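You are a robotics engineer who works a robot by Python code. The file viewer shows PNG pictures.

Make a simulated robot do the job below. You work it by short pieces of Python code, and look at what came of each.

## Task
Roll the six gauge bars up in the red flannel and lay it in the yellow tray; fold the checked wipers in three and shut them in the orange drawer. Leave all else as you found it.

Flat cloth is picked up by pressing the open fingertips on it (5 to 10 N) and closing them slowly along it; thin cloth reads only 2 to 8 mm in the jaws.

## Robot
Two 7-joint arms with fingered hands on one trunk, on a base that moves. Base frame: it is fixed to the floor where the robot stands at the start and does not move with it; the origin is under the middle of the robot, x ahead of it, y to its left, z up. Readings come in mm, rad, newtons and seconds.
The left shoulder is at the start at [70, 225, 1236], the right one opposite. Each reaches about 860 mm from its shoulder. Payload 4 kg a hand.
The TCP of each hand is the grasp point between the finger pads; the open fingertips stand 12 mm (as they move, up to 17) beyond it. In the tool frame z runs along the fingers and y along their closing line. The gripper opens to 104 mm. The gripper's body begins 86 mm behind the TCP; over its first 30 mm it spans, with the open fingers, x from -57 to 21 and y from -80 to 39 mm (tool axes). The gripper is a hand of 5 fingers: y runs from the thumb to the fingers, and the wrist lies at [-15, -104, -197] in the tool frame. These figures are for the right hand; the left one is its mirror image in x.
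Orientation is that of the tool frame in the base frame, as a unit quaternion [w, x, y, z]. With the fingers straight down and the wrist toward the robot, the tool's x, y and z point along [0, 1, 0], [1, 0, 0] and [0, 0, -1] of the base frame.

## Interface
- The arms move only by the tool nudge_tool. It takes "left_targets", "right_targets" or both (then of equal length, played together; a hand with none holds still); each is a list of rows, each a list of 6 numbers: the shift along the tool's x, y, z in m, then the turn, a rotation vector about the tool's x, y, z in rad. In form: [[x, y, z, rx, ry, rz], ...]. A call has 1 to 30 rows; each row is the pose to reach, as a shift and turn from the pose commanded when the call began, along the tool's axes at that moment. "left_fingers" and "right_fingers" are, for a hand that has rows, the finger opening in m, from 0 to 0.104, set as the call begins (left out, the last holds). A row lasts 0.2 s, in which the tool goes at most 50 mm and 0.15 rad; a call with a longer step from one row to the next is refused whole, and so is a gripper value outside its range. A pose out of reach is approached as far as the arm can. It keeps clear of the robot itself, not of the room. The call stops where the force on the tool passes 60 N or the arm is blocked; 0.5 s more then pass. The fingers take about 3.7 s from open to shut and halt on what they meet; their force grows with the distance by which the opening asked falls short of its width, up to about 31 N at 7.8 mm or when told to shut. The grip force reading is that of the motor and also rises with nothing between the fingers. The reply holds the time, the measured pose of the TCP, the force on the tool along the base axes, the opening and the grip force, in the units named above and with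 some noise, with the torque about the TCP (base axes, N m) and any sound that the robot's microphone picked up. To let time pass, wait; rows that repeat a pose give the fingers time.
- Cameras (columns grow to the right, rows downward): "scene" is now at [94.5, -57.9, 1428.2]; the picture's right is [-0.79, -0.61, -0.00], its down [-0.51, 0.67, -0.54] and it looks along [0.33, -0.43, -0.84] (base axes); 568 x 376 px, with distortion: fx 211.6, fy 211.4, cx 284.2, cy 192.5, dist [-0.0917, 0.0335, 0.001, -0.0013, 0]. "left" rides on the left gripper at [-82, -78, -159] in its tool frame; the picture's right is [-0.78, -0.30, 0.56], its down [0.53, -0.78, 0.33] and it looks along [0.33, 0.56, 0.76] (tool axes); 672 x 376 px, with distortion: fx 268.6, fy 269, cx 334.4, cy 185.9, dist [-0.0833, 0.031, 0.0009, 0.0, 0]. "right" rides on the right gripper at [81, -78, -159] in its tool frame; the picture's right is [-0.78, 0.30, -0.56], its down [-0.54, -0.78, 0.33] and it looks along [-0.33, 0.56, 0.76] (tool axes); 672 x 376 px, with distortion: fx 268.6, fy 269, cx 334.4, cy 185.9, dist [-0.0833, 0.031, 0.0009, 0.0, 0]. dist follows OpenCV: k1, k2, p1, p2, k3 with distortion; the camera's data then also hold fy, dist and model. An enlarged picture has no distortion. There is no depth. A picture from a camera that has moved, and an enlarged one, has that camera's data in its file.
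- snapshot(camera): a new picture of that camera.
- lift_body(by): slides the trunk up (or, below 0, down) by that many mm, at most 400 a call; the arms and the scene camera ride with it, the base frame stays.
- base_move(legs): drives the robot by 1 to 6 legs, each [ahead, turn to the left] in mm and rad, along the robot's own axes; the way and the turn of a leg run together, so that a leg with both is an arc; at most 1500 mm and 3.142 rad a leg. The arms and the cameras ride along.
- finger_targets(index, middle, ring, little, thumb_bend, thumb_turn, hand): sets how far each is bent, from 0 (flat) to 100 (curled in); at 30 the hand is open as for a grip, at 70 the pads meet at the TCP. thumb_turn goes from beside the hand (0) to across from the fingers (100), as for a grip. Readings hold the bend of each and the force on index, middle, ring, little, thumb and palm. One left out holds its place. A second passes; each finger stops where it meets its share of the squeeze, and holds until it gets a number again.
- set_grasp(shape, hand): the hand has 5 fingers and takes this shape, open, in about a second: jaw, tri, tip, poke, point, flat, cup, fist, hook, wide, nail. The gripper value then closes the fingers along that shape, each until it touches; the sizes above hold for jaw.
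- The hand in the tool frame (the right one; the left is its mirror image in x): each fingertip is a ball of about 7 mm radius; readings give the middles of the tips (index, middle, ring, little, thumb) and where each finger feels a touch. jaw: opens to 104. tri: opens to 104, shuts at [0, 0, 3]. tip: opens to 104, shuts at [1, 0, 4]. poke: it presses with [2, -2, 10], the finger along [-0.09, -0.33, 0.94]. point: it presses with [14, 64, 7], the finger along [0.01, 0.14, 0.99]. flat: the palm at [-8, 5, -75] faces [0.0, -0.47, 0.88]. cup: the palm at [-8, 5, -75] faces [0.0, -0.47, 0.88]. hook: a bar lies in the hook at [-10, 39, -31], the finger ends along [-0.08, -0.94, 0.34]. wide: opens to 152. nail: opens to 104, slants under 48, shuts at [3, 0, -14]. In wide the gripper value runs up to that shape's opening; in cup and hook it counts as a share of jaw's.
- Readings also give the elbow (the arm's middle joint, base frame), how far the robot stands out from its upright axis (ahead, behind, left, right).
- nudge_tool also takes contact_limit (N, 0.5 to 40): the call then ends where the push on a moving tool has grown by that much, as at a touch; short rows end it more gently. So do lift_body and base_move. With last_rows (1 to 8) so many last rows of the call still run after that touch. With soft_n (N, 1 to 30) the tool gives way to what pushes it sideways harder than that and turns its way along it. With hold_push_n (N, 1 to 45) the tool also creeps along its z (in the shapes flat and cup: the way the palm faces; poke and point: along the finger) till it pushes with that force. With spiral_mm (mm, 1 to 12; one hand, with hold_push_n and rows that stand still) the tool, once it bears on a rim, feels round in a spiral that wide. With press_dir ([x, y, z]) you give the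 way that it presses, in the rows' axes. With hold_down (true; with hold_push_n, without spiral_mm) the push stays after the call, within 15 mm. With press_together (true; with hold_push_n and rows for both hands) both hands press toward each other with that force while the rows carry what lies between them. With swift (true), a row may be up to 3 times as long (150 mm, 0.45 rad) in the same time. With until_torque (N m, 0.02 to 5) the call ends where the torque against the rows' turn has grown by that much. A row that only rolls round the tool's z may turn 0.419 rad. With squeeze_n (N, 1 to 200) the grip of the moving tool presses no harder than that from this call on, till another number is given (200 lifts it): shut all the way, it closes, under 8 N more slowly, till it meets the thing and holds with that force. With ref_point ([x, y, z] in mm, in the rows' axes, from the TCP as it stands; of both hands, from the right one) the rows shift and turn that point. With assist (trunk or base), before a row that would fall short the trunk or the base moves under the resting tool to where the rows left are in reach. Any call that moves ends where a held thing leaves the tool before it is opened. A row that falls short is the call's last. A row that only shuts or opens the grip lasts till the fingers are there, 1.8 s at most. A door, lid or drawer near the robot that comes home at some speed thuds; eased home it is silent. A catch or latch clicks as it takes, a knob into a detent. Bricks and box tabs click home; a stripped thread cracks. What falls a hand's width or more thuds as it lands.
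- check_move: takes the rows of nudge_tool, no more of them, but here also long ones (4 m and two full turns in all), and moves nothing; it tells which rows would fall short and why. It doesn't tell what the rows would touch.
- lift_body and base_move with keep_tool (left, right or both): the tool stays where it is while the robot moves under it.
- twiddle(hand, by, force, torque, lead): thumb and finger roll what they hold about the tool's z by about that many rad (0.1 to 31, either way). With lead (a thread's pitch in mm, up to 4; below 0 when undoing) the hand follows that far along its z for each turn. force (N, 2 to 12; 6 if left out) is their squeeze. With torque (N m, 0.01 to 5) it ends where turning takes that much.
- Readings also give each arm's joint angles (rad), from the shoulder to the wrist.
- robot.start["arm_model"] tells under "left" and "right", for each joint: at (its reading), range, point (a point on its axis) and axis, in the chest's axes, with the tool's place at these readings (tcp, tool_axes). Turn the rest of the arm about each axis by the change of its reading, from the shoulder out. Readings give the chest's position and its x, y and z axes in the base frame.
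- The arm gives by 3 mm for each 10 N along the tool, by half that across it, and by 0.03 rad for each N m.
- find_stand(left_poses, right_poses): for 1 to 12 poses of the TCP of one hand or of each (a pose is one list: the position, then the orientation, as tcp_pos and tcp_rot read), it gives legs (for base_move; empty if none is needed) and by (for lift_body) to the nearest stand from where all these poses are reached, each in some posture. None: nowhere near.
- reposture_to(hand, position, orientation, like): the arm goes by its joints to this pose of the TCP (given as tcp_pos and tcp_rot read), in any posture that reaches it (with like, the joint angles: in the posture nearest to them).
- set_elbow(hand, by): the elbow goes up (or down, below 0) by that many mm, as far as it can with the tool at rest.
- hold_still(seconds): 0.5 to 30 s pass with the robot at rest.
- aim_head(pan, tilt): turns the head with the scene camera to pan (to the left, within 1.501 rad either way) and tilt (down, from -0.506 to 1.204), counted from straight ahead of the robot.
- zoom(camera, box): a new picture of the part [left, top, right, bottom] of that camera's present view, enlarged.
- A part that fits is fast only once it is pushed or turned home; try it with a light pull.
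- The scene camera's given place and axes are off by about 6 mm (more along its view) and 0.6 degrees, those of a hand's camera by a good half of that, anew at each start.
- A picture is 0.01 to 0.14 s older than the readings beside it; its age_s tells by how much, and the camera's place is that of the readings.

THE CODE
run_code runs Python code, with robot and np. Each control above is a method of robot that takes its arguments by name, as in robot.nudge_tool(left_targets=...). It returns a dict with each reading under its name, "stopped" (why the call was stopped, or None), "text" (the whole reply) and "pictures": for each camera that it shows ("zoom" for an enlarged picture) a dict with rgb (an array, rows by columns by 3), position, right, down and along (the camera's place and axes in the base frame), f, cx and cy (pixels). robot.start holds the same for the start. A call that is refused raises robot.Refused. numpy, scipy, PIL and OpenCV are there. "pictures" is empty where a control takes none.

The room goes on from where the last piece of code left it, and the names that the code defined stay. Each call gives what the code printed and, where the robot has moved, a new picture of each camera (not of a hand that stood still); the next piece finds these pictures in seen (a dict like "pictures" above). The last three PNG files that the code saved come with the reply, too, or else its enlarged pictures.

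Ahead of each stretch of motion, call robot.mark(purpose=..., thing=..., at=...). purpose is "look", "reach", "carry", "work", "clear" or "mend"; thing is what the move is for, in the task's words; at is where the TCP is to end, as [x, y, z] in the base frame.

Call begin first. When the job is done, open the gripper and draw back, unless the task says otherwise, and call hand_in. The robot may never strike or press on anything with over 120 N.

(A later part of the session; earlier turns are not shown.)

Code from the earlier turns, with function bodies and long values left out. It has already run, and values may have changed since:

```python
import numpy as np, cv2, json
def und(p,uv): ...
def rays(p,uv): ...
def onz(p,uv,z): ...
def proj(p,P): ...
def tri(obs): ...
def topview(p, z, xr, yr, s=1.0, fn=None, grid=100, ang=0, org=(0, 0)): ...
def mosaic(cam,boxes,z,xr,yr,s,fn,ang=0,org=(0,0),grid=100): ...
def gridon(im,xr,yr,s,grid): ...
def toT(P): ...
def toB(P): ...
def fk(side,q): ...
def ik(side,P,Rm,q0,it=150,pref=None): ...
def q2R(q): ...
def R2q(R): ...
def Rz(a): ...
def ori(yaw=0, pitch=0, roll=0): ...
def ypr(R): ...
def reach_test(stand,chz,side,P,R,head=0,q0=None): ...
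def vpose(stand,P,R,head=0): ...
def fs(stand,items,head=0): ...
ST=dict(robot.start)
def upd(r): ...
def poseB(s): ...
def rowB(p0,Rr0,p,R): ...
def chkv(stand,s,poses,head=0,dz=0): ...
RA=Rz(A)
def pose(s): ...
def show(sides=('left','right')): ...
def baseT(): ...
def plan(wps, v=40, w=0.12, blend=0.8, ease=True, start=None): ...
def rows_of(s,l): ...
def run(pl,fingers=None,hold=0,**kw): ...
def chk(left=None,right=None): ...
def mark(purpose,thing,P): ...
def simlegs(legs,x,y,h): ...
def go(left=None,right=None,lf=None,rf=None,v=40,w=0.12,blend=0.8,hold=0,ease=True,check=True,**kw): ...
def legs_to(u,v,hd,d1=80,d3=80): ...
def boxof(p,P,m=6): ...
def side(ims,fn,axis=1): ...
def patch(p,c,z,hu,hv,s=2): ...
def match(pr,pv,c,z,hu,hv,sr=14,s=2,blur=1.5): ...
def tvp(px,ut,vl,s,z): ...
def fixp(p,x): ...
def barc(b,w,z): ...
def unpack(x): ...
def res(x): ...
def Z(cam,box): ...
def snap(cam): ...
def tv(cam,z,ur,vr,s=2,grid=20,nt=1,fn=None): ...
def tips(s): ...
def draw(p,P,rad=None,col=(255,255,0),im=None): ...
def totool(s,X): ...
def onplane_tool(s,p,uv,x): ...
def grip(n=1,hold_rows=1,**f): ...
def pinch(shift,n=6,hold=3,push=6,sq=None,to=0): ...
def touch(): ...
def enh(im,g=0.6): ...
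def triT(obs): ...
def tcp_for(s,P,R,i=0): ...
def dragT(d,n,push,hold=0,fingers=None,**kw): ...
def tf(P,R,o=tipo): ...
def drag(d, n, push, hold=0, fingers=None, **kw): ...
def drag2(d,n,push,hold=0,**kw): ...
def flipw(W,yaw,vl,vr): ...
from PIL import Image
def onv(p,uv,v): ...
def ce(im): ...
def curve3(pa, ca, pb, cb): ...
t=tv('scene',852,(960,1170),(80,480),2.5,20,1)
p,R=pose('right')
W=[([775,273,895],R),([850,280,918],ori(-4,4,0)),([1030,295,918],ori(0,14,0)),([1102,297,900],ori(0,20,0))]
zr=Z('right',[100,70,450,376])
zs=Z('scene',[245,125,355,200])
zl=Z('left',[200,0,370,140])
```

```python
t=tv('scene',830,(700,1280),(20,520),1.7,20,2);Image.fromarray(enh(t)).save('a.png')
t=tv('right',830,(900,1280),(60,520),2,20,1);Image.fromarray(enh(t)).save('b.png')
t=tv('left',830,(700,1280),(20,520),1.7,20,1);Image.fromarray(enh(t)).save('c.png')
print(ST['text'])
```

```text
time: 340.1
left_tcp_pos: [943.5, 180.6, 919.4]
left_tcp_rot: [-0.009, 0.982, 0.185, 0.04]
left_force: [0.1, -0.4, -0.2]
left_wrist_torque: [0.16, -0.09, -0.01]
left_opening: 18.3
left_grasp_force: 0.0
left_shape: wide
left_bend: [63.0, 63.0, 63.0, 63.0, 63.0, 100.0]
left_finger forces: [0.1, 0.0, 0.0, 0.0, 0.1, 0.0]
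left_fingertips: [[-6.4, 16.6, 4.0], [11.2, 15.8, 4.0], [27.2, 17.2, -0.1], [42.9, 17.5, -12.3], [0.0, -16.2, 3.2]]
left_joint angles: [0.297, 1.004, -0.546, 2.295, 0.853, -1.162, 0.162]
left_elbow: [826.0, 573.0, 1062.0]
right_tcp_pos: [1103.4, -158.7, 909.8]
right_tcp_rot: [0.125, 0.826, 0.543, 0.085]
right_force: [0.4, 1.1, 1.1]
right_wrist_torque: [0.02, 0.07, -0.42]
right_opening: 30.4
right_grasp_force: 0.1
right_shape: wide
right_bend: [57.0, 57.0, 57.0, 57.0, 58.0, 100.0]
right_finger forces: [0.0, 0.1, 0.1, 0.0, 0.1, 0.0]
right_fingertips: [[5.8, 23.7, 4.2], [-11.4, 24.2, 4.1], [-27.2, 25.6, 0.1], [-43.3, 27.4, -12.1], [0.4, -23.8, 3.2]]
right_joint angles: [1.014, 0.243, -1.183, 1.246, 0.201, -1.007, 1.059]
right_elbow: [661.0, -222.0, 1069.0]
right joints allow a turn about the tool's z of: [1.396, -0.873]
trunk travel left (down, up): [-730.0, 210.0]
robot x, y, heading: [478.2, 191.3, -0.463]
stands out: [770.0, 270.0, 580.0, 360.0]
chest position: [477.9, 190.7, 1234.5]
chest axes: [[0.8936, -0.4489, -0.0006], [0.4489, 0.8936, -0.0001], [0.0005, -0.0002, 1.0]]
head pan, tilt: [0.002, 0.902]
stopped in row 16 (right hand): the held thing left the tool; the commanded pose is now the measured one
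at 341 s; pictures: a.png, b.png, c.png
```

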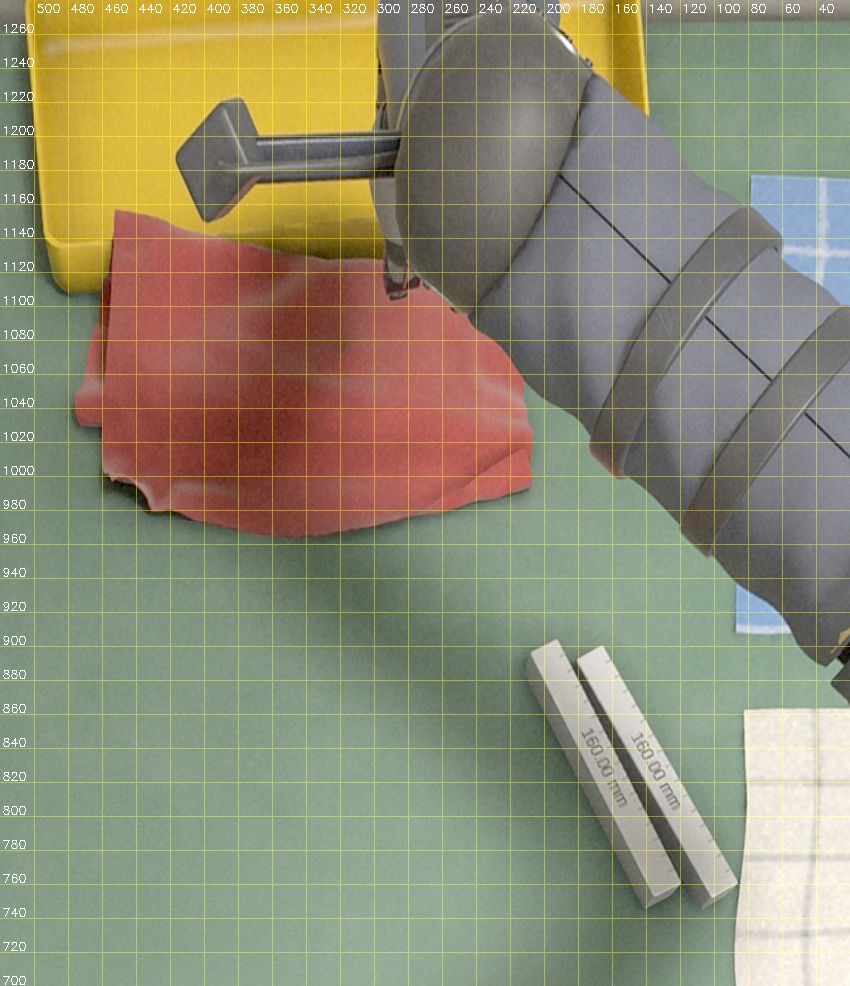

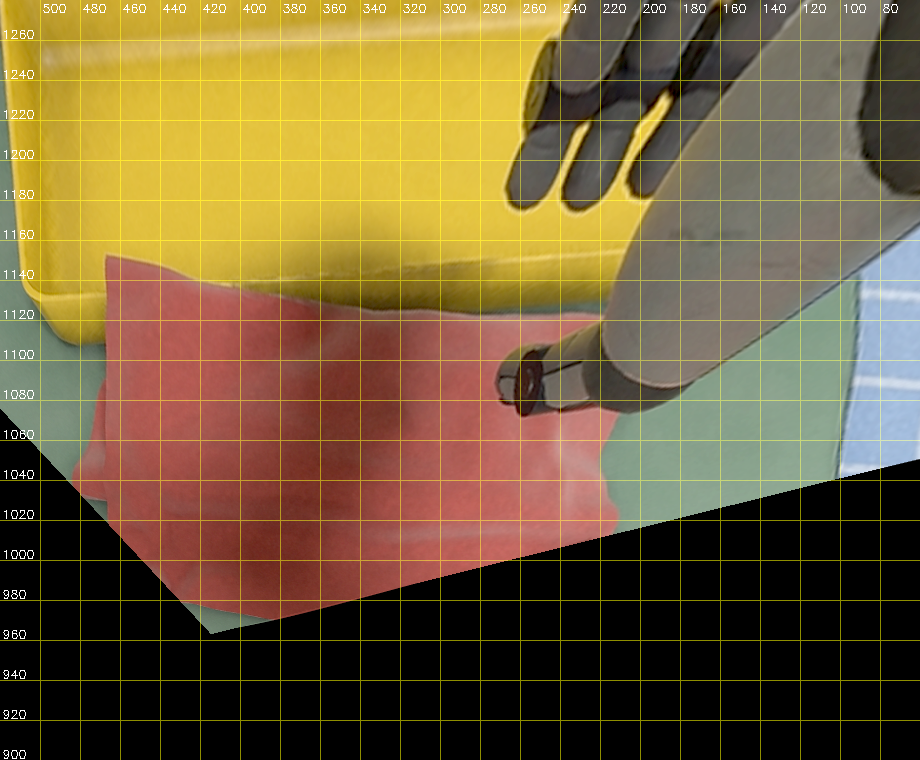

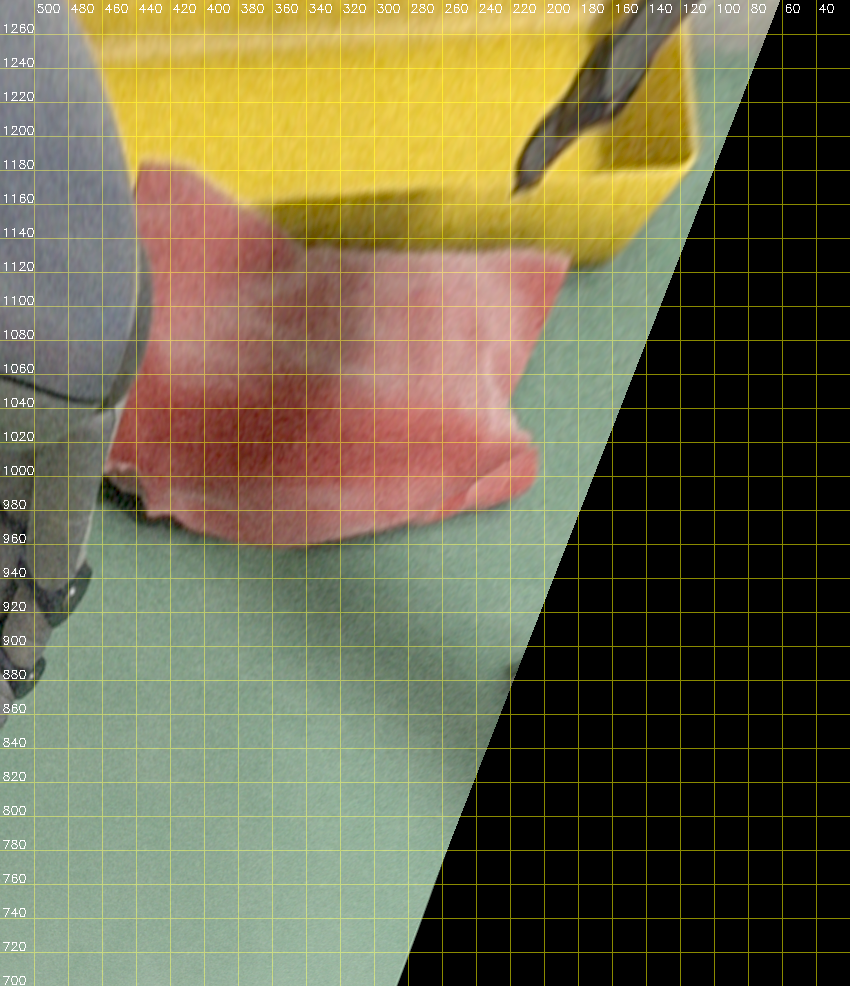

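```python
pts=np.array([[322,228],[373,256],[378,213],[460,258],[500,282],[560,321],[462,310],[538,355]])/1.5
for z in (842,850,858): print(z,np.array([toT(x) for x in onz(zr,pts,z)]).round().tolist())
z1=Z('right',[0,100,370,376]);Image.fromarray(cv2.resize(ce(enh(z1['rgb'])),None,fx=1.5,fy=1.5)).save('a.png')
z2=Z('left',[240,0,340,140]);Image.fromarray(cv2.resize(ce(enh(z2['rgb'])),None,fx=1.5,fy=1.5)).save('b.png')
z3=Z('scene',[240,145,325,200]);Image.fromarray(cv2.resize(ce(enh(z3['rgb'])),None,fx=1.5,fy=1.5)).save('c.png')
```

```text
842 [[1084.0, 407.0, 842.0], [1083.0, 384.0, 842.0], [1106.0, 394.0, 842.0], [1107.0, 350.0, 842.0], [1106.0, 326.0, 842.0], [1104.0, 287.0, 842.0], [1081.0, 338.0, 842.0], [1078.0, 294.0, 842.0]]
850 [[1078.0, 406.0, 850.0], [1078.0, 384.0, 850.0], [1099.0, 393.0, 850.0], [1100.0, 351.0, 850.0], [1100.0, 328.0, 850.0], [1097.0, 290.0, 850.0], [1075.0, 340.0, 850.0], [1073.0, 297.0, 850.0]]
858 [[1072.0, 405.0, 858.0], [1072.0, 384.0, 858.0], [1093.0, 392.0, 858.0], [1094.0, 352.0, 858.0], [1093.0, 330.0, 858.0], [1091.0, 294.0, 858.0], [1070.0, 341.0, 858.0], [1068.0, 301.0, 858.0]]
at 341 s; pictures: a.png, b.png, c.png
```

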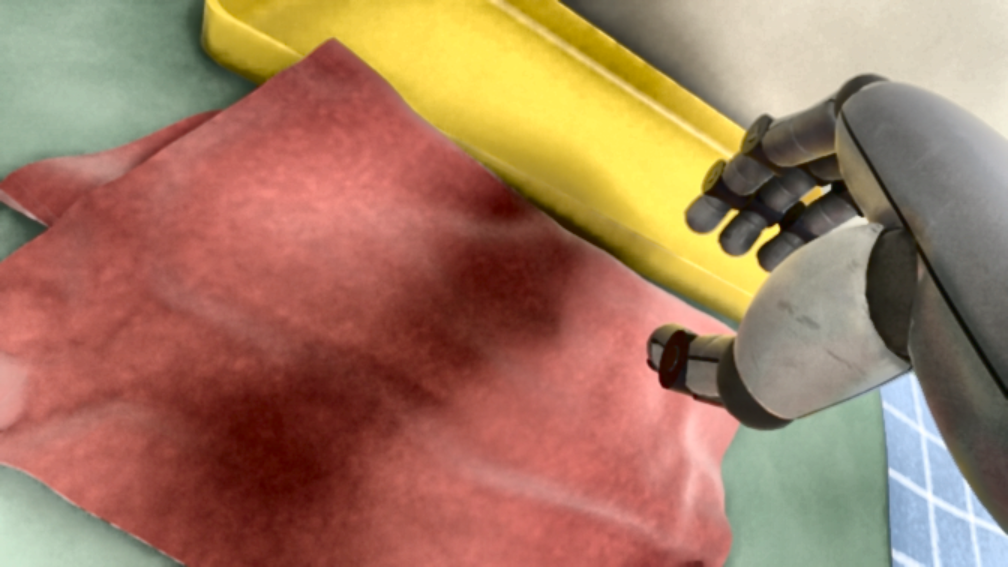

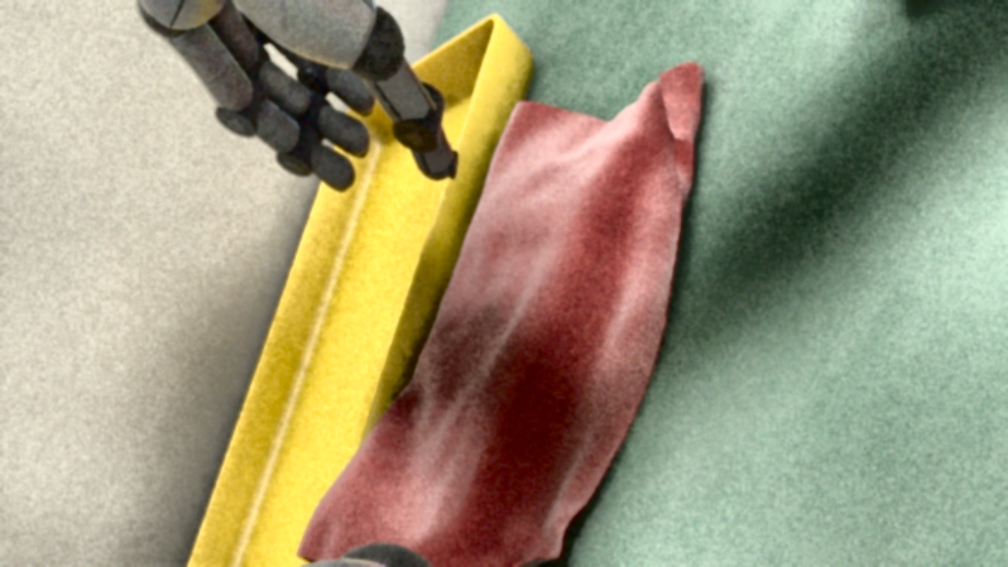

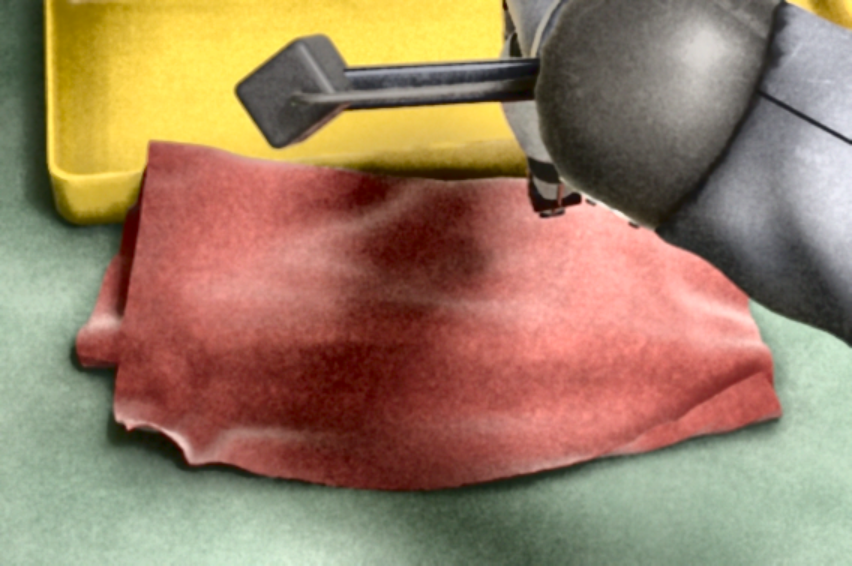

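```python
def tiles(cam,ur,vr,z,nt=2,navg=1):
    base=snap(cam);us=np.linspace(*ur,nt+1);vs=np.linspace(*vr,nt+1);tl=[]
    for i in range(nt):
        for j in range(nt):
            b=boxof(base,[(u,v,zz) for u in us[i:i+2] for v in vs[j:j+2] for zz in z],4)
            if b[2]-b[0]<8 or b[3]-b[1]<8: continue
            ps=[Z(cam,b) for k in range(navg)];p=dict(ps[0]);p['rgb']=np.mean([q['rgb'] for q in ps],0).astype(np.float32);tl.append(p)
    return tl
def sample(tl,U,V,z):
    P=np.c_[U.ravel(),V.ravel(),np.broadcast_to(z,U.shape).ravel()]@RA.T
    out=np.zeros(U.shape+(3,),np.float32);w=np.zeros(U.shape,np.float32)
    for p in tl:
        uv=proj(p,P).astype(np.float32);x=uv[:,0].reshape(U.shape);y=uv[:,1].reshape(U.shape);h,ww=p['rgb'].shape[:2]
        m=np.clip(np.minimum(np.minimum(x,ww-1-x),np.minimum(y,h-1-y))/30,0,1)
        out+=cv2.remap(p['rgb'].astype(np.float32),x,y,cv2.INTER_LINEAR)*m[...,None];w+=m
    return out/np.maximum(w,1e-6)[...,None],w>0
def sweep(TL,ur,vr,zs,s=1.0,sig=(1.2,5),win=7):
    u=np.arange(ur[1],ur[0],-1/s);v=np.arange(vr[1],vr[0],-1/s);U,V=np.meshgrid(u,v,indexing='ij');S=[]
    G=lambda x,k:cv2.GaussianBlur(x,(0,0),k*s)
    for z in zs:
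        I=[];M=[]
        for tl in TL:
            im,m=sample(tl,U,V,z);g=np.log(im.mean(2)+5);I.append(G(g,sig[0])-G(g,sig[1]));M.append(m)
        c=0;n=0
        for i in range(len(I)):
            for j in range(i):
                m=(M[i]&M[j]);c=c+m*G(I[i]*I[j],win)/np.sqrt(G(I[i]**2,win)*G(I[j]**2,win)+1e-12);n=n+m
        S.append(c/np.maximum(n,1))
    S=np.array(S);return np.array(zs)[S.argmax(0)],S.max(0),S
def hshow(H,C,ur,vr,zr,s,thr=0.3,k=3):
    im=cv2.applyColorMap(np.clip((H-zr[0])/(zr[1]-zr[0])*255,0,255).astype(np.uint8),cv2.COLORMAP_JET)[...,::-1].copy();im[C<thr]=0
    return gridon(cv2.resize(im,None,fx=k/s,fy=k/s,interpolation=cv2.INTER_NEAREST),ur,vr,k,20)
print(np.allclose(RA@np.array([100,0,0.]),toB([100,0,0])))
ur,vr=(950,1160),(190,500)
TL=[tiles(c,ur,vr,(822,865),2,4) for c in('scene','right','left')]
H,C,S=sweep(TL[:2],ur,vr,np.arange(818,872,1.5));a=hshow(H,C,ur,vr,(820,870),1,0.3,2)
H2,C2,S2=sweep(TL,ur,vr,np.arange(818,872,1.5));b=hshow(H2,C2,ur,vr,(820,870),1,0.2,2)
side([a,b],'a.png')
```

```text
True
at 341 s; pictures: a.png
```

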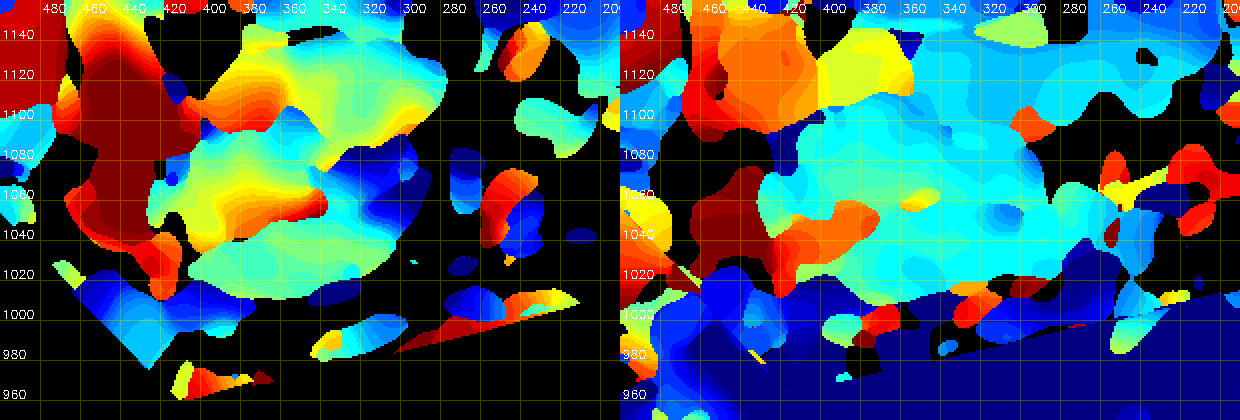

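```python
a=tv('right',852,(1060,1200),(200,520),3,10,2);b=tv('scene',852,(1060,1200),(200,520),3,10,1);c=tv('right',823,(1060,1200),(200,520),3,10,2)
side([enh(a),enh(b)],'a.png',0);Image.fromarray(enh(c)).save('b.png')
t=tv('scene',852,(1090,1300),(130,540),2.4,20,1);Image.fromarray(enh(t)).save('c.png')
```

```text
at 341 s; pictures: a.png, b.png, c.png
```

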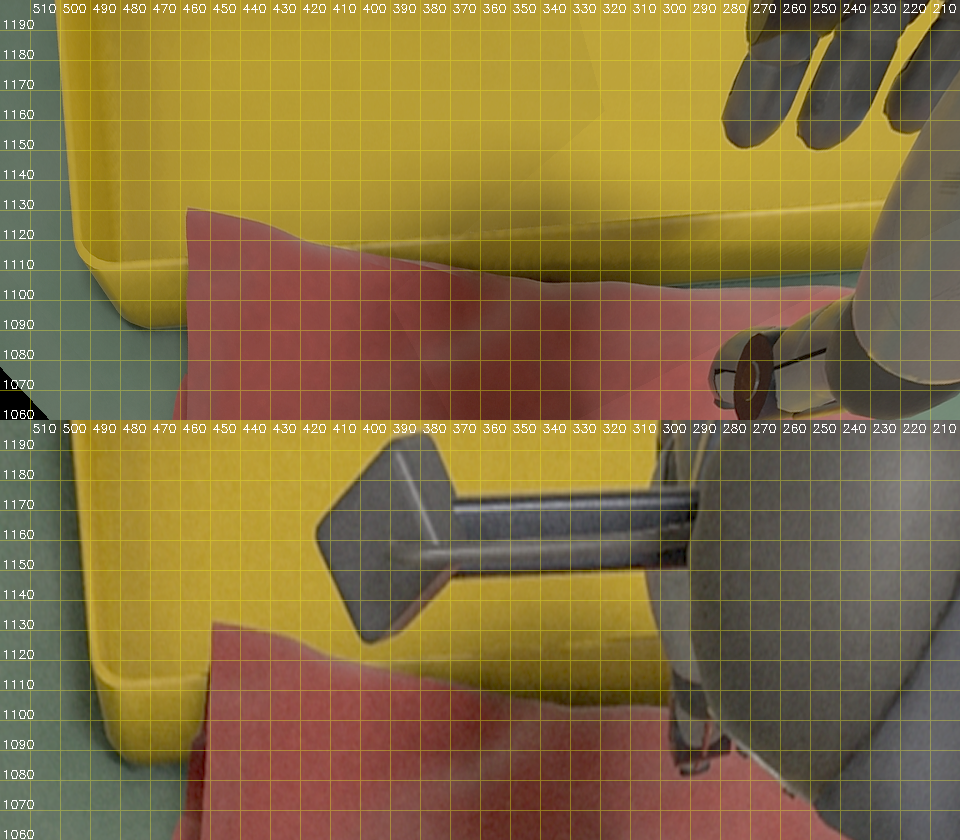

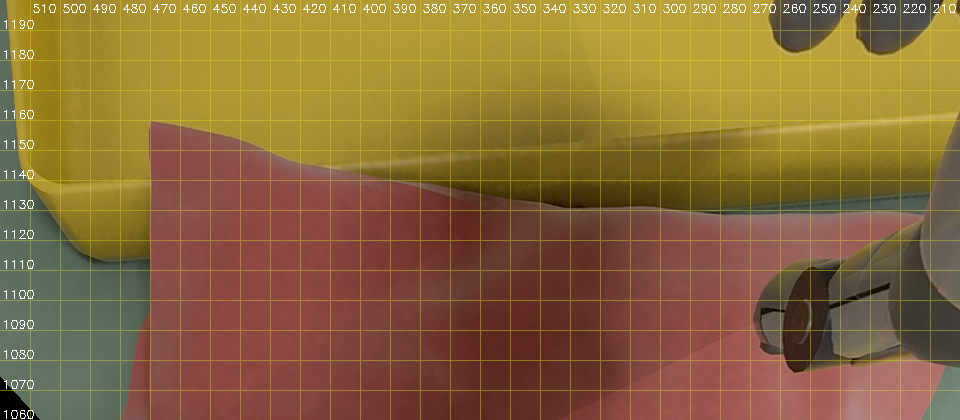

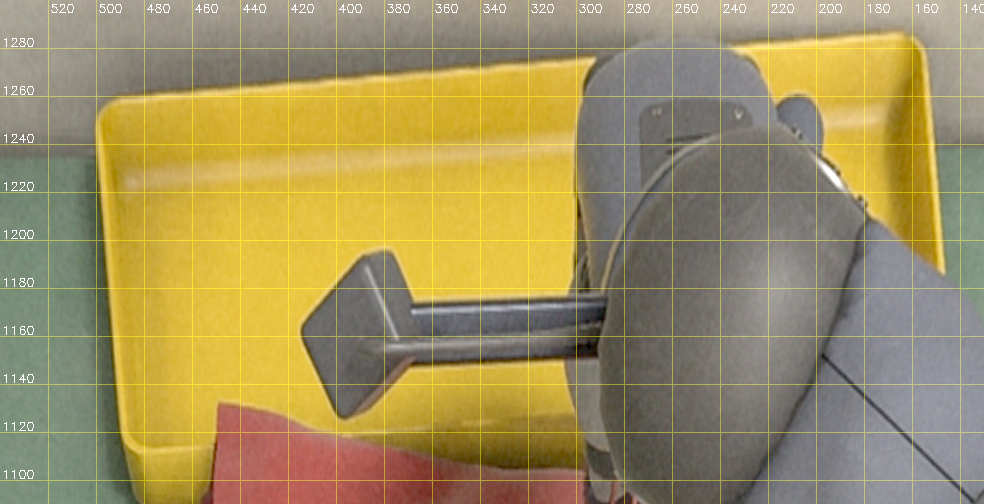

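```python
mark('mend','roll of red flannel',[1050,315,840])
Rg=ori(0,0,0)
chk(None,[([1050,315,880],Rg),([1050,315,834],Rg),([760,345,834],Rg)])
go(right=[([1060,305,905],ori(0,8,0)),([1048,315,885],Rg)],rf=115,v=4,w=0.025,hold=2)
show(['right']);print(tips('right').round(1),ST['right_fingertips'])
zr=Z('right',[280,110,460,250]);Image.fromarray(cv2.resize(enh(zr['rgb']),None,fx=1.5,fy=1.5)).save('a.png')
z2=Z('left',[240,0,340,140]);Image.fromarray(cv2.resize(ce(enh(z2['rgb'])),None,fx=1.5,fy=1.5)).save('b.png')
```

```text
chk: every row is in reach
t 344.7 stopped None
right [1047.9  314.4  884.7] ypr [0.1 0.2 0.1] open 115.0 grip 0.0 F [-0.9 -0.  -0.2] ff [0.0, 0.1, 0.1, 0.0, 0.0, 0.1] elb [ 708.   94. 1081.] q [1.06, 0.14, -1.15, 1.09, 0.49, -1.15, 0.86]
  > right joints allow a turn about the tool's z of: [1.047, -1.222]
[[1111.9  320.   883.4]
 [1113.4  302.9  883.7]
 [1113.6  287.2  889.2]
 [1109.6  272.   907.9]
 [ 983.7  314.8  885.4]] [[5.4, 64.0, 1.6], [-11.7, 65.5, 1.2], [-27.4, 65.7, -4.3], [-42.5, 61.7, -23.1], [0.5, -64.2, -0.9]]
at 345 s; pictures: scene, right, a.png, b.png
```

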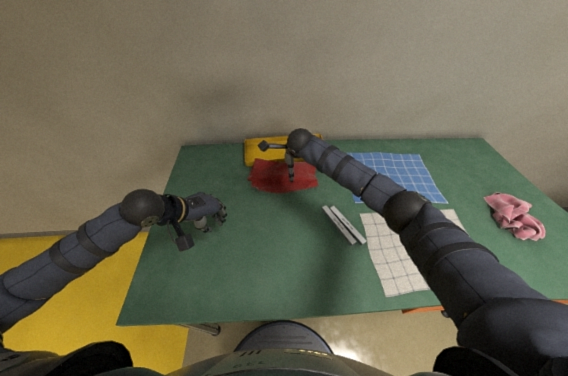

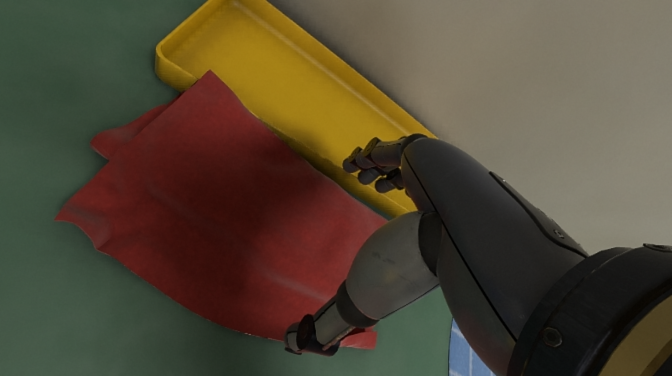

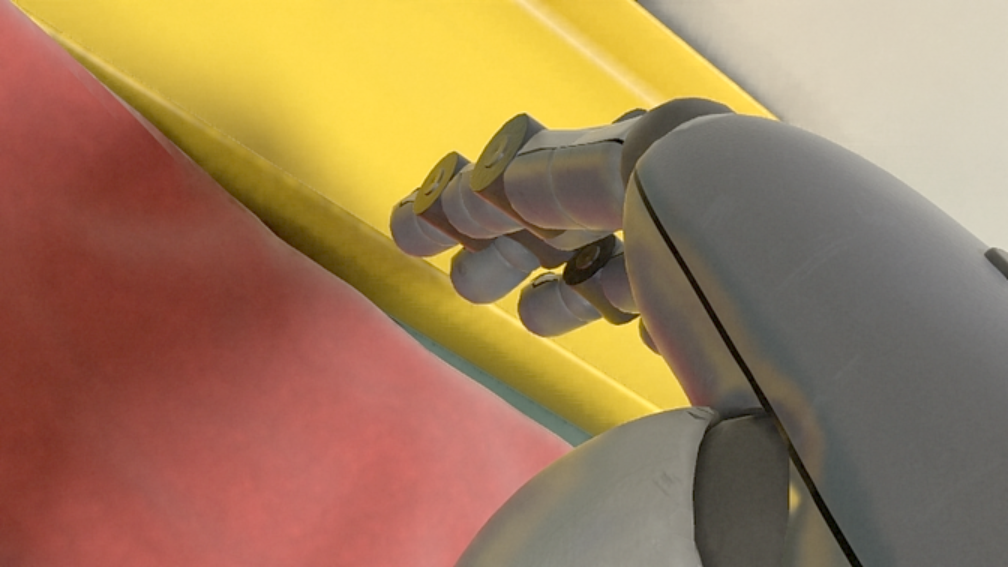

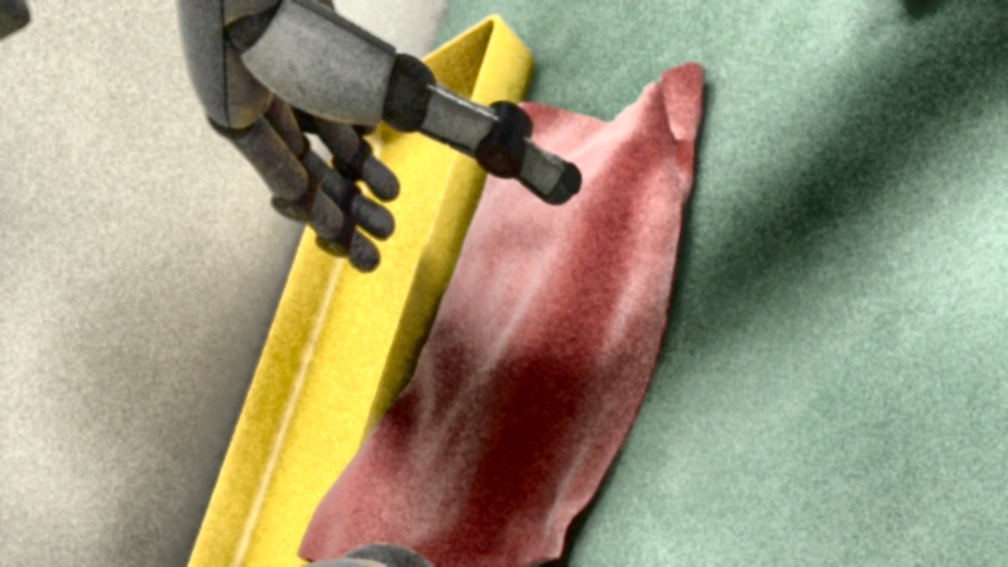

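```python
go(right=[([1050,314.5,858],Rg)],v=12)
r=go(right=[([1050,314.5,836],Rg)],v=4,ease=False,contact_limit=5)
show(['right']);print(tips('right').round(1),ST.get('right_touch'))
zr=Z('right',[280,110,460,250]);Image.fromarray(cv2.resize(enh(zr['rgb']),None,fx=1.5,fy=1.5)).save('a.png')
z2=Z('left',[240,0,340,140]);Image.fromarray(cv2.resize(ce(enh(z2['rgb'])),None,fx=1.5,fy=1.5)).save('b.png')
```

```text
t 347.7 stopped stopped in row 6 (right hand): the force on the tool changed by as much as was asked; the commanded pose now lies on the row's line, as far along as the tool got
right [1051.6  315.1  846.7] ypr [-0.2  0.3  0.2] open 114.7 grip 0.0 F [-0.2 -0.5  0.5] ff [0.0, 1.1, 0.0, 0.0, 0.1, 0.0] elb [ 703.  108. 1069.] q [1.02, 0.1, -1.15, 0.98, 0.45, -1.06, 0.86]
  > right joints allow a turn about the tool's z of: [0.873, -1.047]
  > stopped in row 6 (right hand): the force on the tool changed by as much as was asked; the commanded pose now lies on the row's line, as far along as the tool got
[[1115.7  320.2  845.4]
 [1117.1  303.1  845.8]
 [1116.5  286.5  850.2]
 [1113.1  272.2  869.9]
 [ 987.4  315.8  847.3]] [None, [-9.2, 68.3, 8.7], None, None, None]
at 348 s; pictures: scene, right, a.png, b.png
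```

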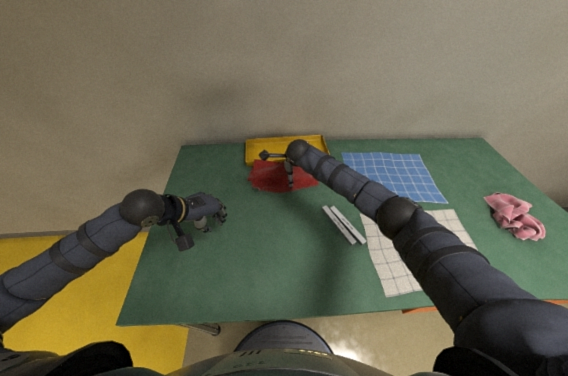

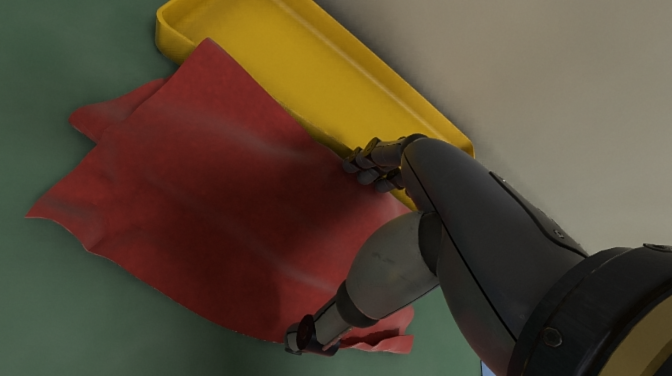

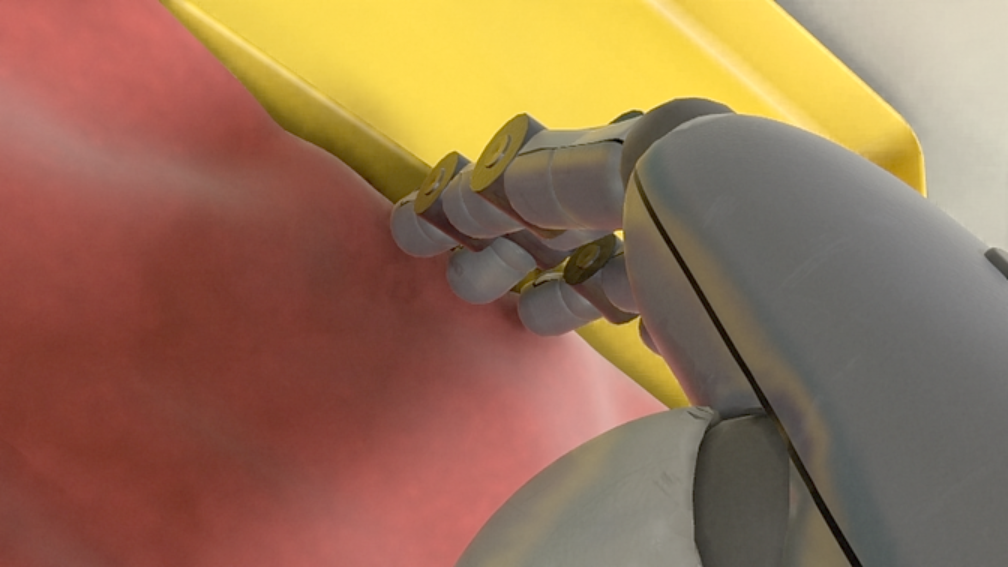

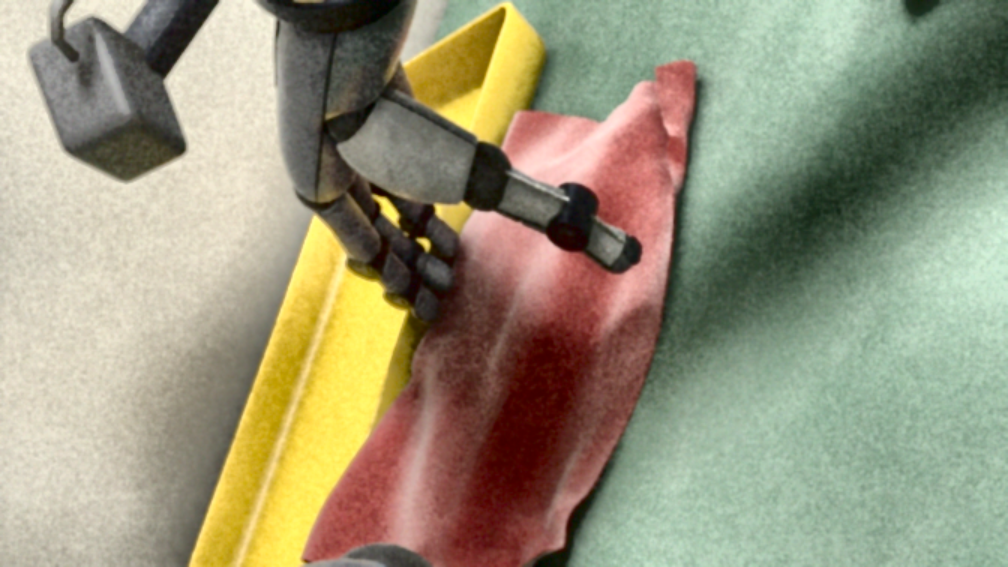

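```python
mark('mend','roll of red flannel',[1065,238,833])
RL_,RR_=ori(-20,0.3,0),ori(20,0.3,0)
p,R=pose('right')
L=[([840,525,920],ori(-40,0,3)),([1040,450,905],RL_),([1063,440,880],RL_)]
Rr=[(p+[-6,0,30],R),([1055,250,890],RR_),([1063,237,880],RR_)]
chk(L+[([1063,440,832],RL_),([760,460,832],RL_)],Rr+[([1063,237,832],RR_),([760,257,832],RR_)])
go(left=L,right=Rr,lf=20,rf=20,v=[15,22,10],hold=0)
show();print(tips('left').round(),tips('right').round())
a=tv('right',835,(960,1160),(190,500),3,20,1);b=tv('left',835,(960,1160),(190,500),3,20,1)
side([ce(enh(a)),ce(enh(b))],'a.png',0)
```

```text
chk: every row is in reach
t 352.0 stopped None
left [1062.8  440.3  880. ] ypr [-20.1   0.5   0.2] open 19.9 grip 0.2 F [ 1.4 -1.   0.4] ff [0.0, 0.1, 0.0, 0.1, 0.1, 0.0] elb [ 701.  644. 1038.] q [0.87, 0.25, -0.72, 1.15, 0.54, -1.11, 0.23]
right [1061.9  236.7  879.8] ypr [19.7 -0.1 -0.1] open 18.3 grip 0.2 F [0.2 0.8 0.9] ff [0.1, 0.0, 0.0, 0.0, 0.0, 0.0] elb [ 696.   39. 1085.] q [1.05, 0.31, -1.07, 1.05, 0.83, -0.96, 0.26]
  > left joints allow a turn about the tool's z of: [1.047, -1.571]
  > right joints allow a turn about the tool's z of: [1.396, -0.698]
[[1077.  428.  876.]
 [1083.  445.  876.]
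 [1090.  458.  881.]
 [1096.  474.  892.]
 [1046.  446.  878.]] [[1076.  248.  875.]
 [1082.  232.  876.]
 [1088.  218.  880.]
 [1095.  204.  892.]
 [1046.  231.  877.]]
at 352 s; pictures: scene, right, left, a.png
```

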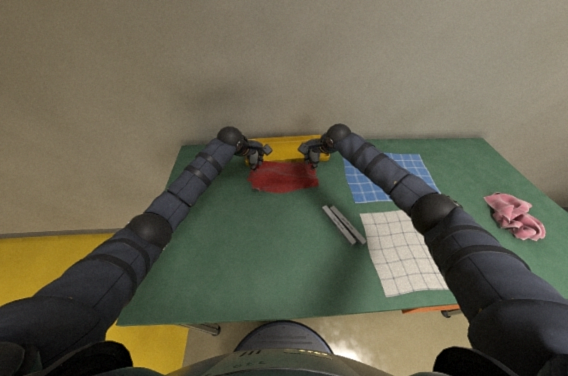

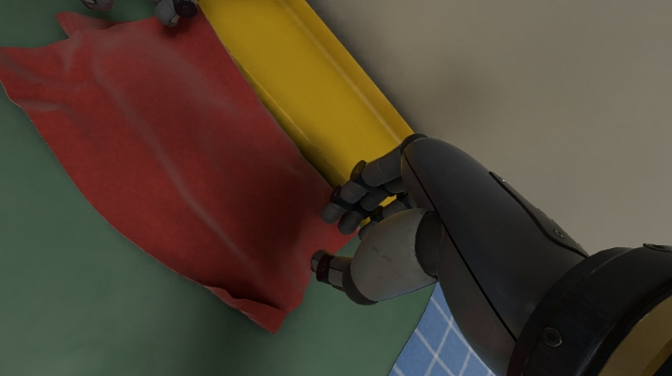

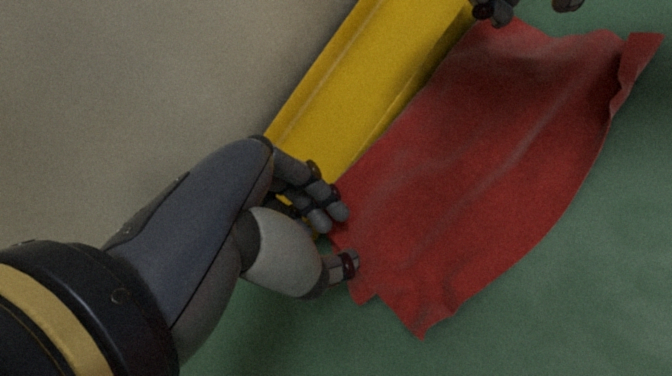

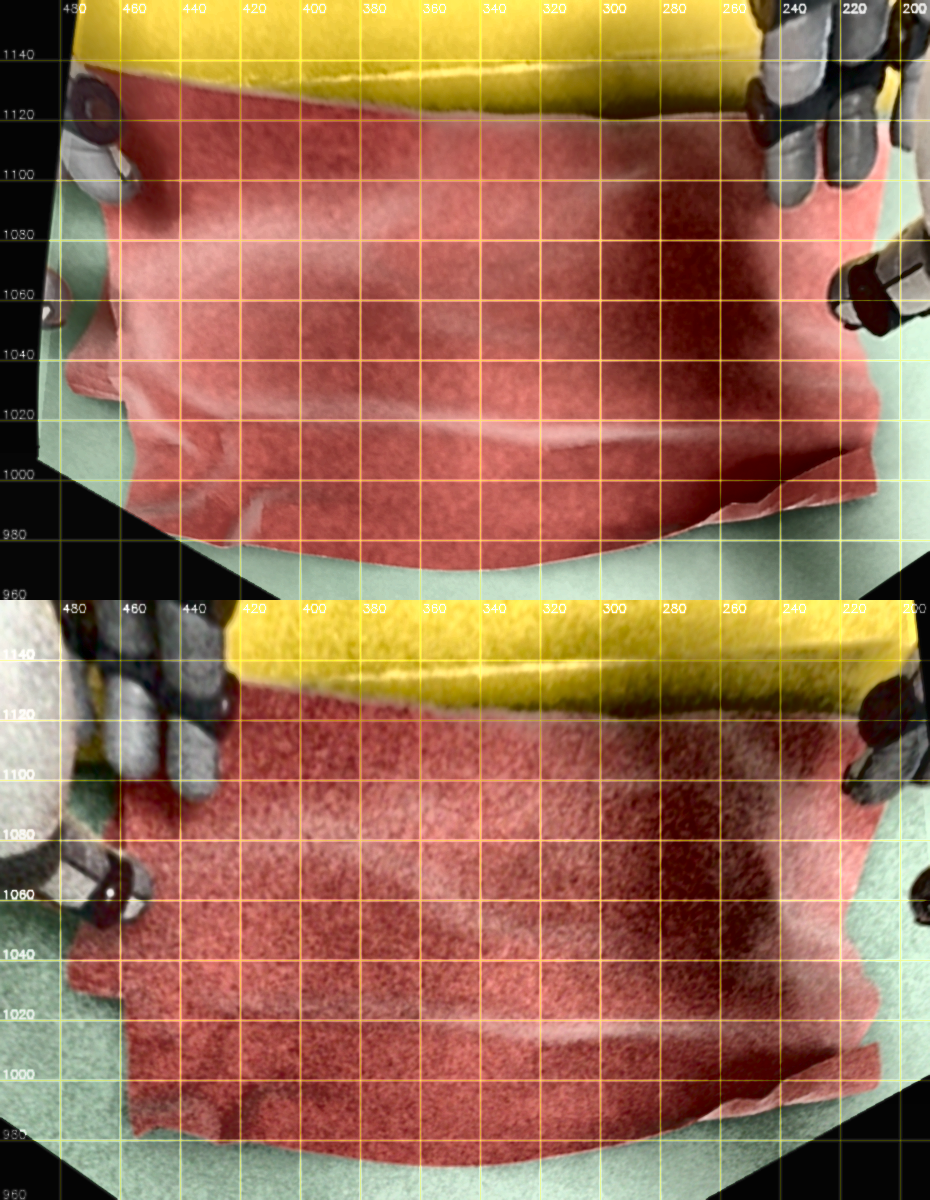

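```python
go(left=[([1054,438,860],None),([1054,438,848],None)],right=[([1054,229,860],None),([1054,229,848],None)],v=12)
r=grip(n=8,left=20,right=20,hold_push_n=7)
show();print(ST.get('left_touch'),ST.get('right_touch'))
a=tv('scene',835,(920,1160),(190,500),3,20,1);Image.fromarray(ce(enh(a))).save('a.png')
```

```text
t 355.7 stopped None
left [1054.4  437.3  850.6] ypr [-20.1   1.1   0.2] open 20.3 grip 0.0 F [2.1 0.4 6.3] ff [0.0, 0.0, 0.0, 0.0, 0.0, 0.0] elb [ 691.  643. 1024.] q [0.82, 0.25, -0.73, 1.14, 0.51, -1.04, 0.24]
right [1053.4  229.3  832.3] ypr [19.8  0.2 -0.2] open 20.7 grip 0.1 F [ 0.3 -2.6  7.3] ff [0.0, 0.0, 0.0, 0.1, 0.1, 0.0] elb [ 687.   40. 1068.] q [1.0, 0.31, -1.1, 0.99, 0.83, -0.84, 0.24]
  > left joints allow a turn about the tool's z of: [1.047, -1.396]
  > right joints allow a turn about the tool's z of: [1.396, -0.698]
[[-9.1, 9.9, 11.3], None, None, None, None] [None, [-9.2, 68.3, 8.7], None, None, None]
at 356 s; pictures: scene, right, left, a.png
```

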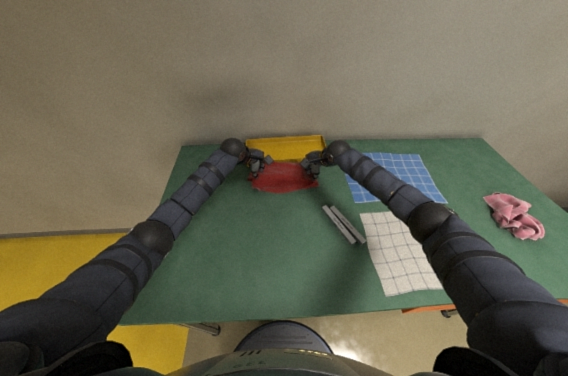

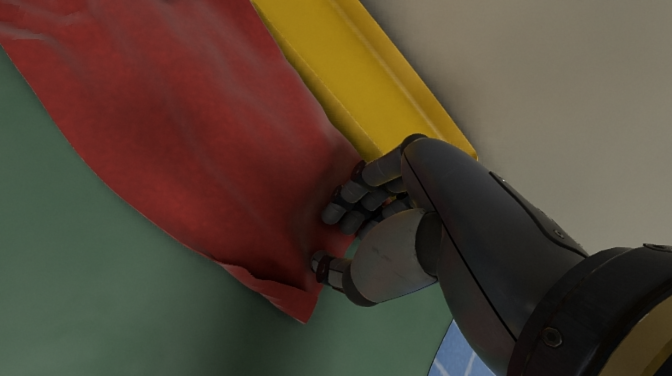

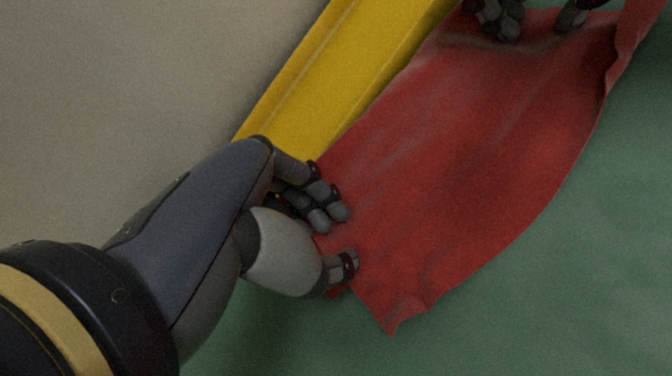

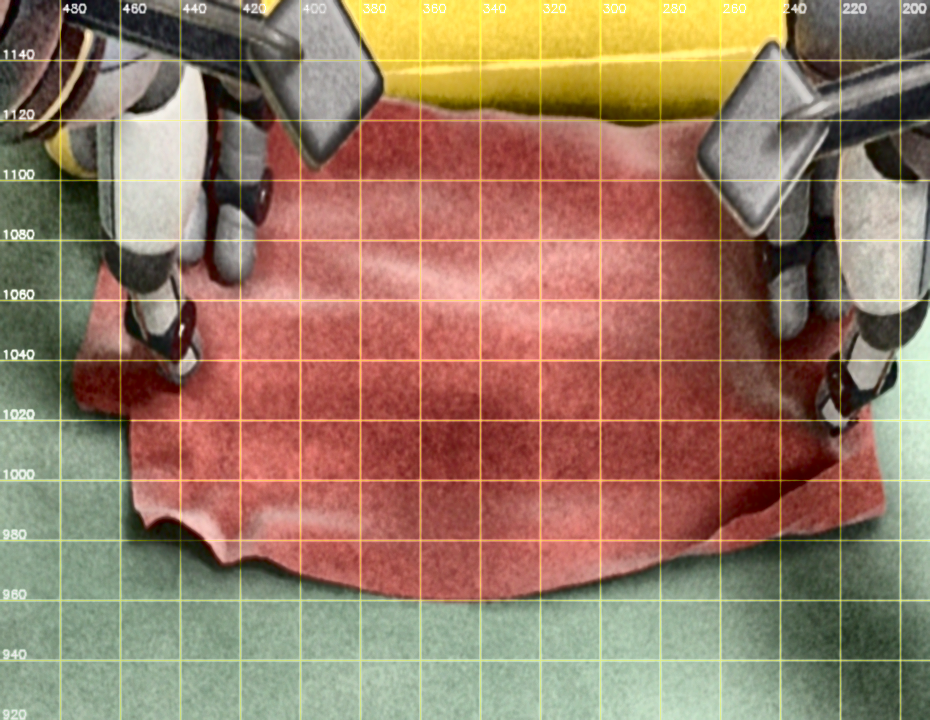

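```python
p,R=pose('left')
go(left=[(p+[0,2,8],RL_),([1056,454,858],None),([1056,455,846],None)],v=8)
r=grip(n=6,left=20,hold_push_n=7)
show();print(ST.get('left_touch'))
zl=Z('left',[270,150,460,330]);Image.fromarray(cv2.resize(ce(enh(zl['rgb'])),None,fx=1.5,fy=1.5)).save('a.png')
```

```text
t 359.6 stopped None
left [1056.3  453.7  833.1] ypr [-19.9  -0.1  -0.2] open 20.7 grip 0.1 F [ 0.3 -1.7  5.7] ff [0.1, 0.0, 0.0, 0.1, 0.0, 0.1] elb [ 690.  646. 1023.] q [0.81, 0.26, -0.72, 1.08, 0.54, -1.01, 0.2]
right [1053.6  229.9  832.8] ypr [19.8  0.1  0.1] open 19.1 grip 0.1 F [-0.  -0.7  7.2] ff [0.1, 0.0, 0.1, 0.0, 0.1, 0.2] elb [ 687.   40. 1068.] q [1.0, 0.31, -1.1, 0.99, 0.83, -0.84, 0.24]
  > left joints allow a turn about the tool's z of: [0.873, -1.396]
[[-9.1, 9.9, 11.3], None, None, None, None]
at 360 s; pictures: scene, left, a.png
```

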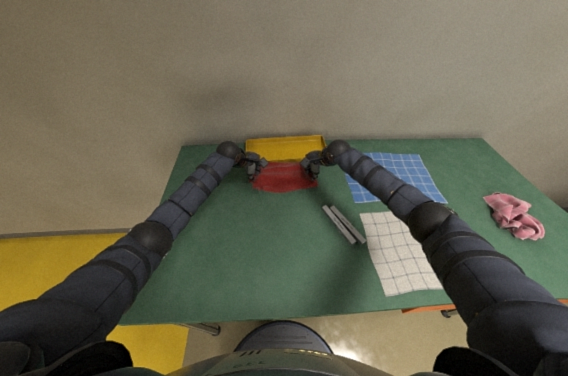

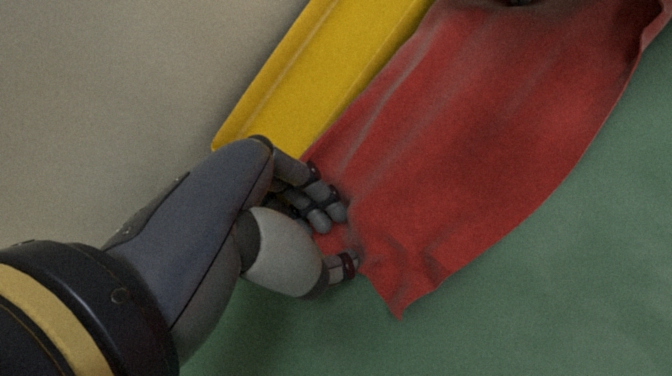

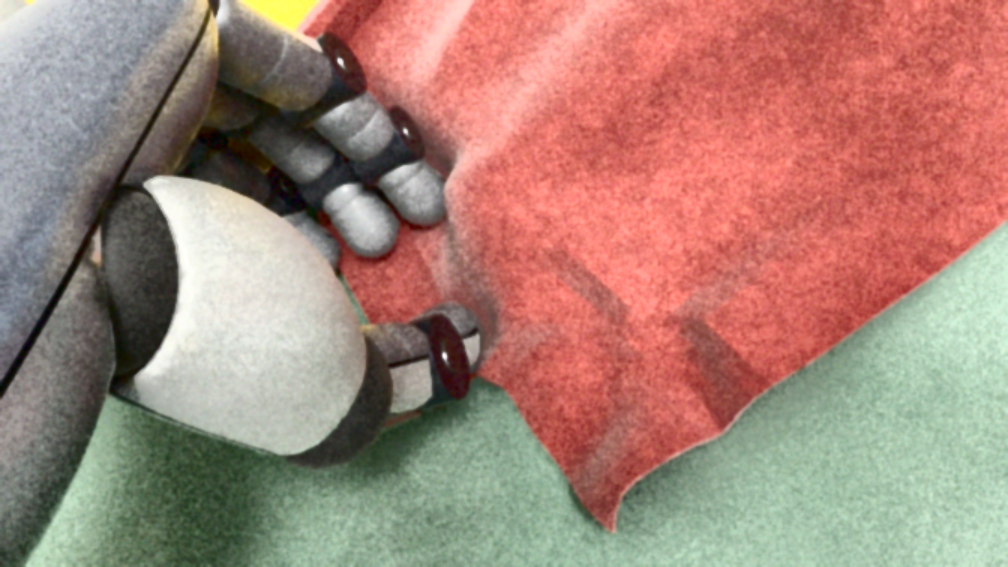

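```python
r=drag2({'left':(-40,0,0),'right':(-40,0,0)},6,8)
show()
a=tv('scene',835,(880,1160),(170,520),2.6,20,1);Image.fromarray(ce(enh(a))).save('a.png')
pl=snap('left');pr=snap('right')
side([enh(pl['rgb']),enh(pr['rgb'])],'b.png')
```

```text
t 361.3 stopped None
left [1018.5  453.3  832.8] ypr [-19.9   0.2  -0.2] open 21.1 grip 0.1 F [ 3.6 -1.7  7.7] ff [0.0, 0.1, 0.0, 0.0, 0.3, 0.0] elb [ 664.  668. 1003.] q [0.71, 0.32, -0.72, 1.31, 0.49, -1.08, 0.29]
right [1016.2  230.6  832.2] ypr [19.8  0.8  0. ] open 16.4 grip 1.0 F [3.5 1.5 7.7] ff [0.0, 0.1, 0.1, 0.1, 0.1, 0.0] elb [ 663.    9. 1054.] q [0.92, 0.41, -1.1, 1.23, 0.74, -0.9, 0.38]
  > left joints allow a turn about the tool's z of: [1.222, -1.745]
  > right joints allow a turn about the tool's z of: [1.745, -1.047]
at 361 s; pictures: scene, right, left, a.png, b.png
```

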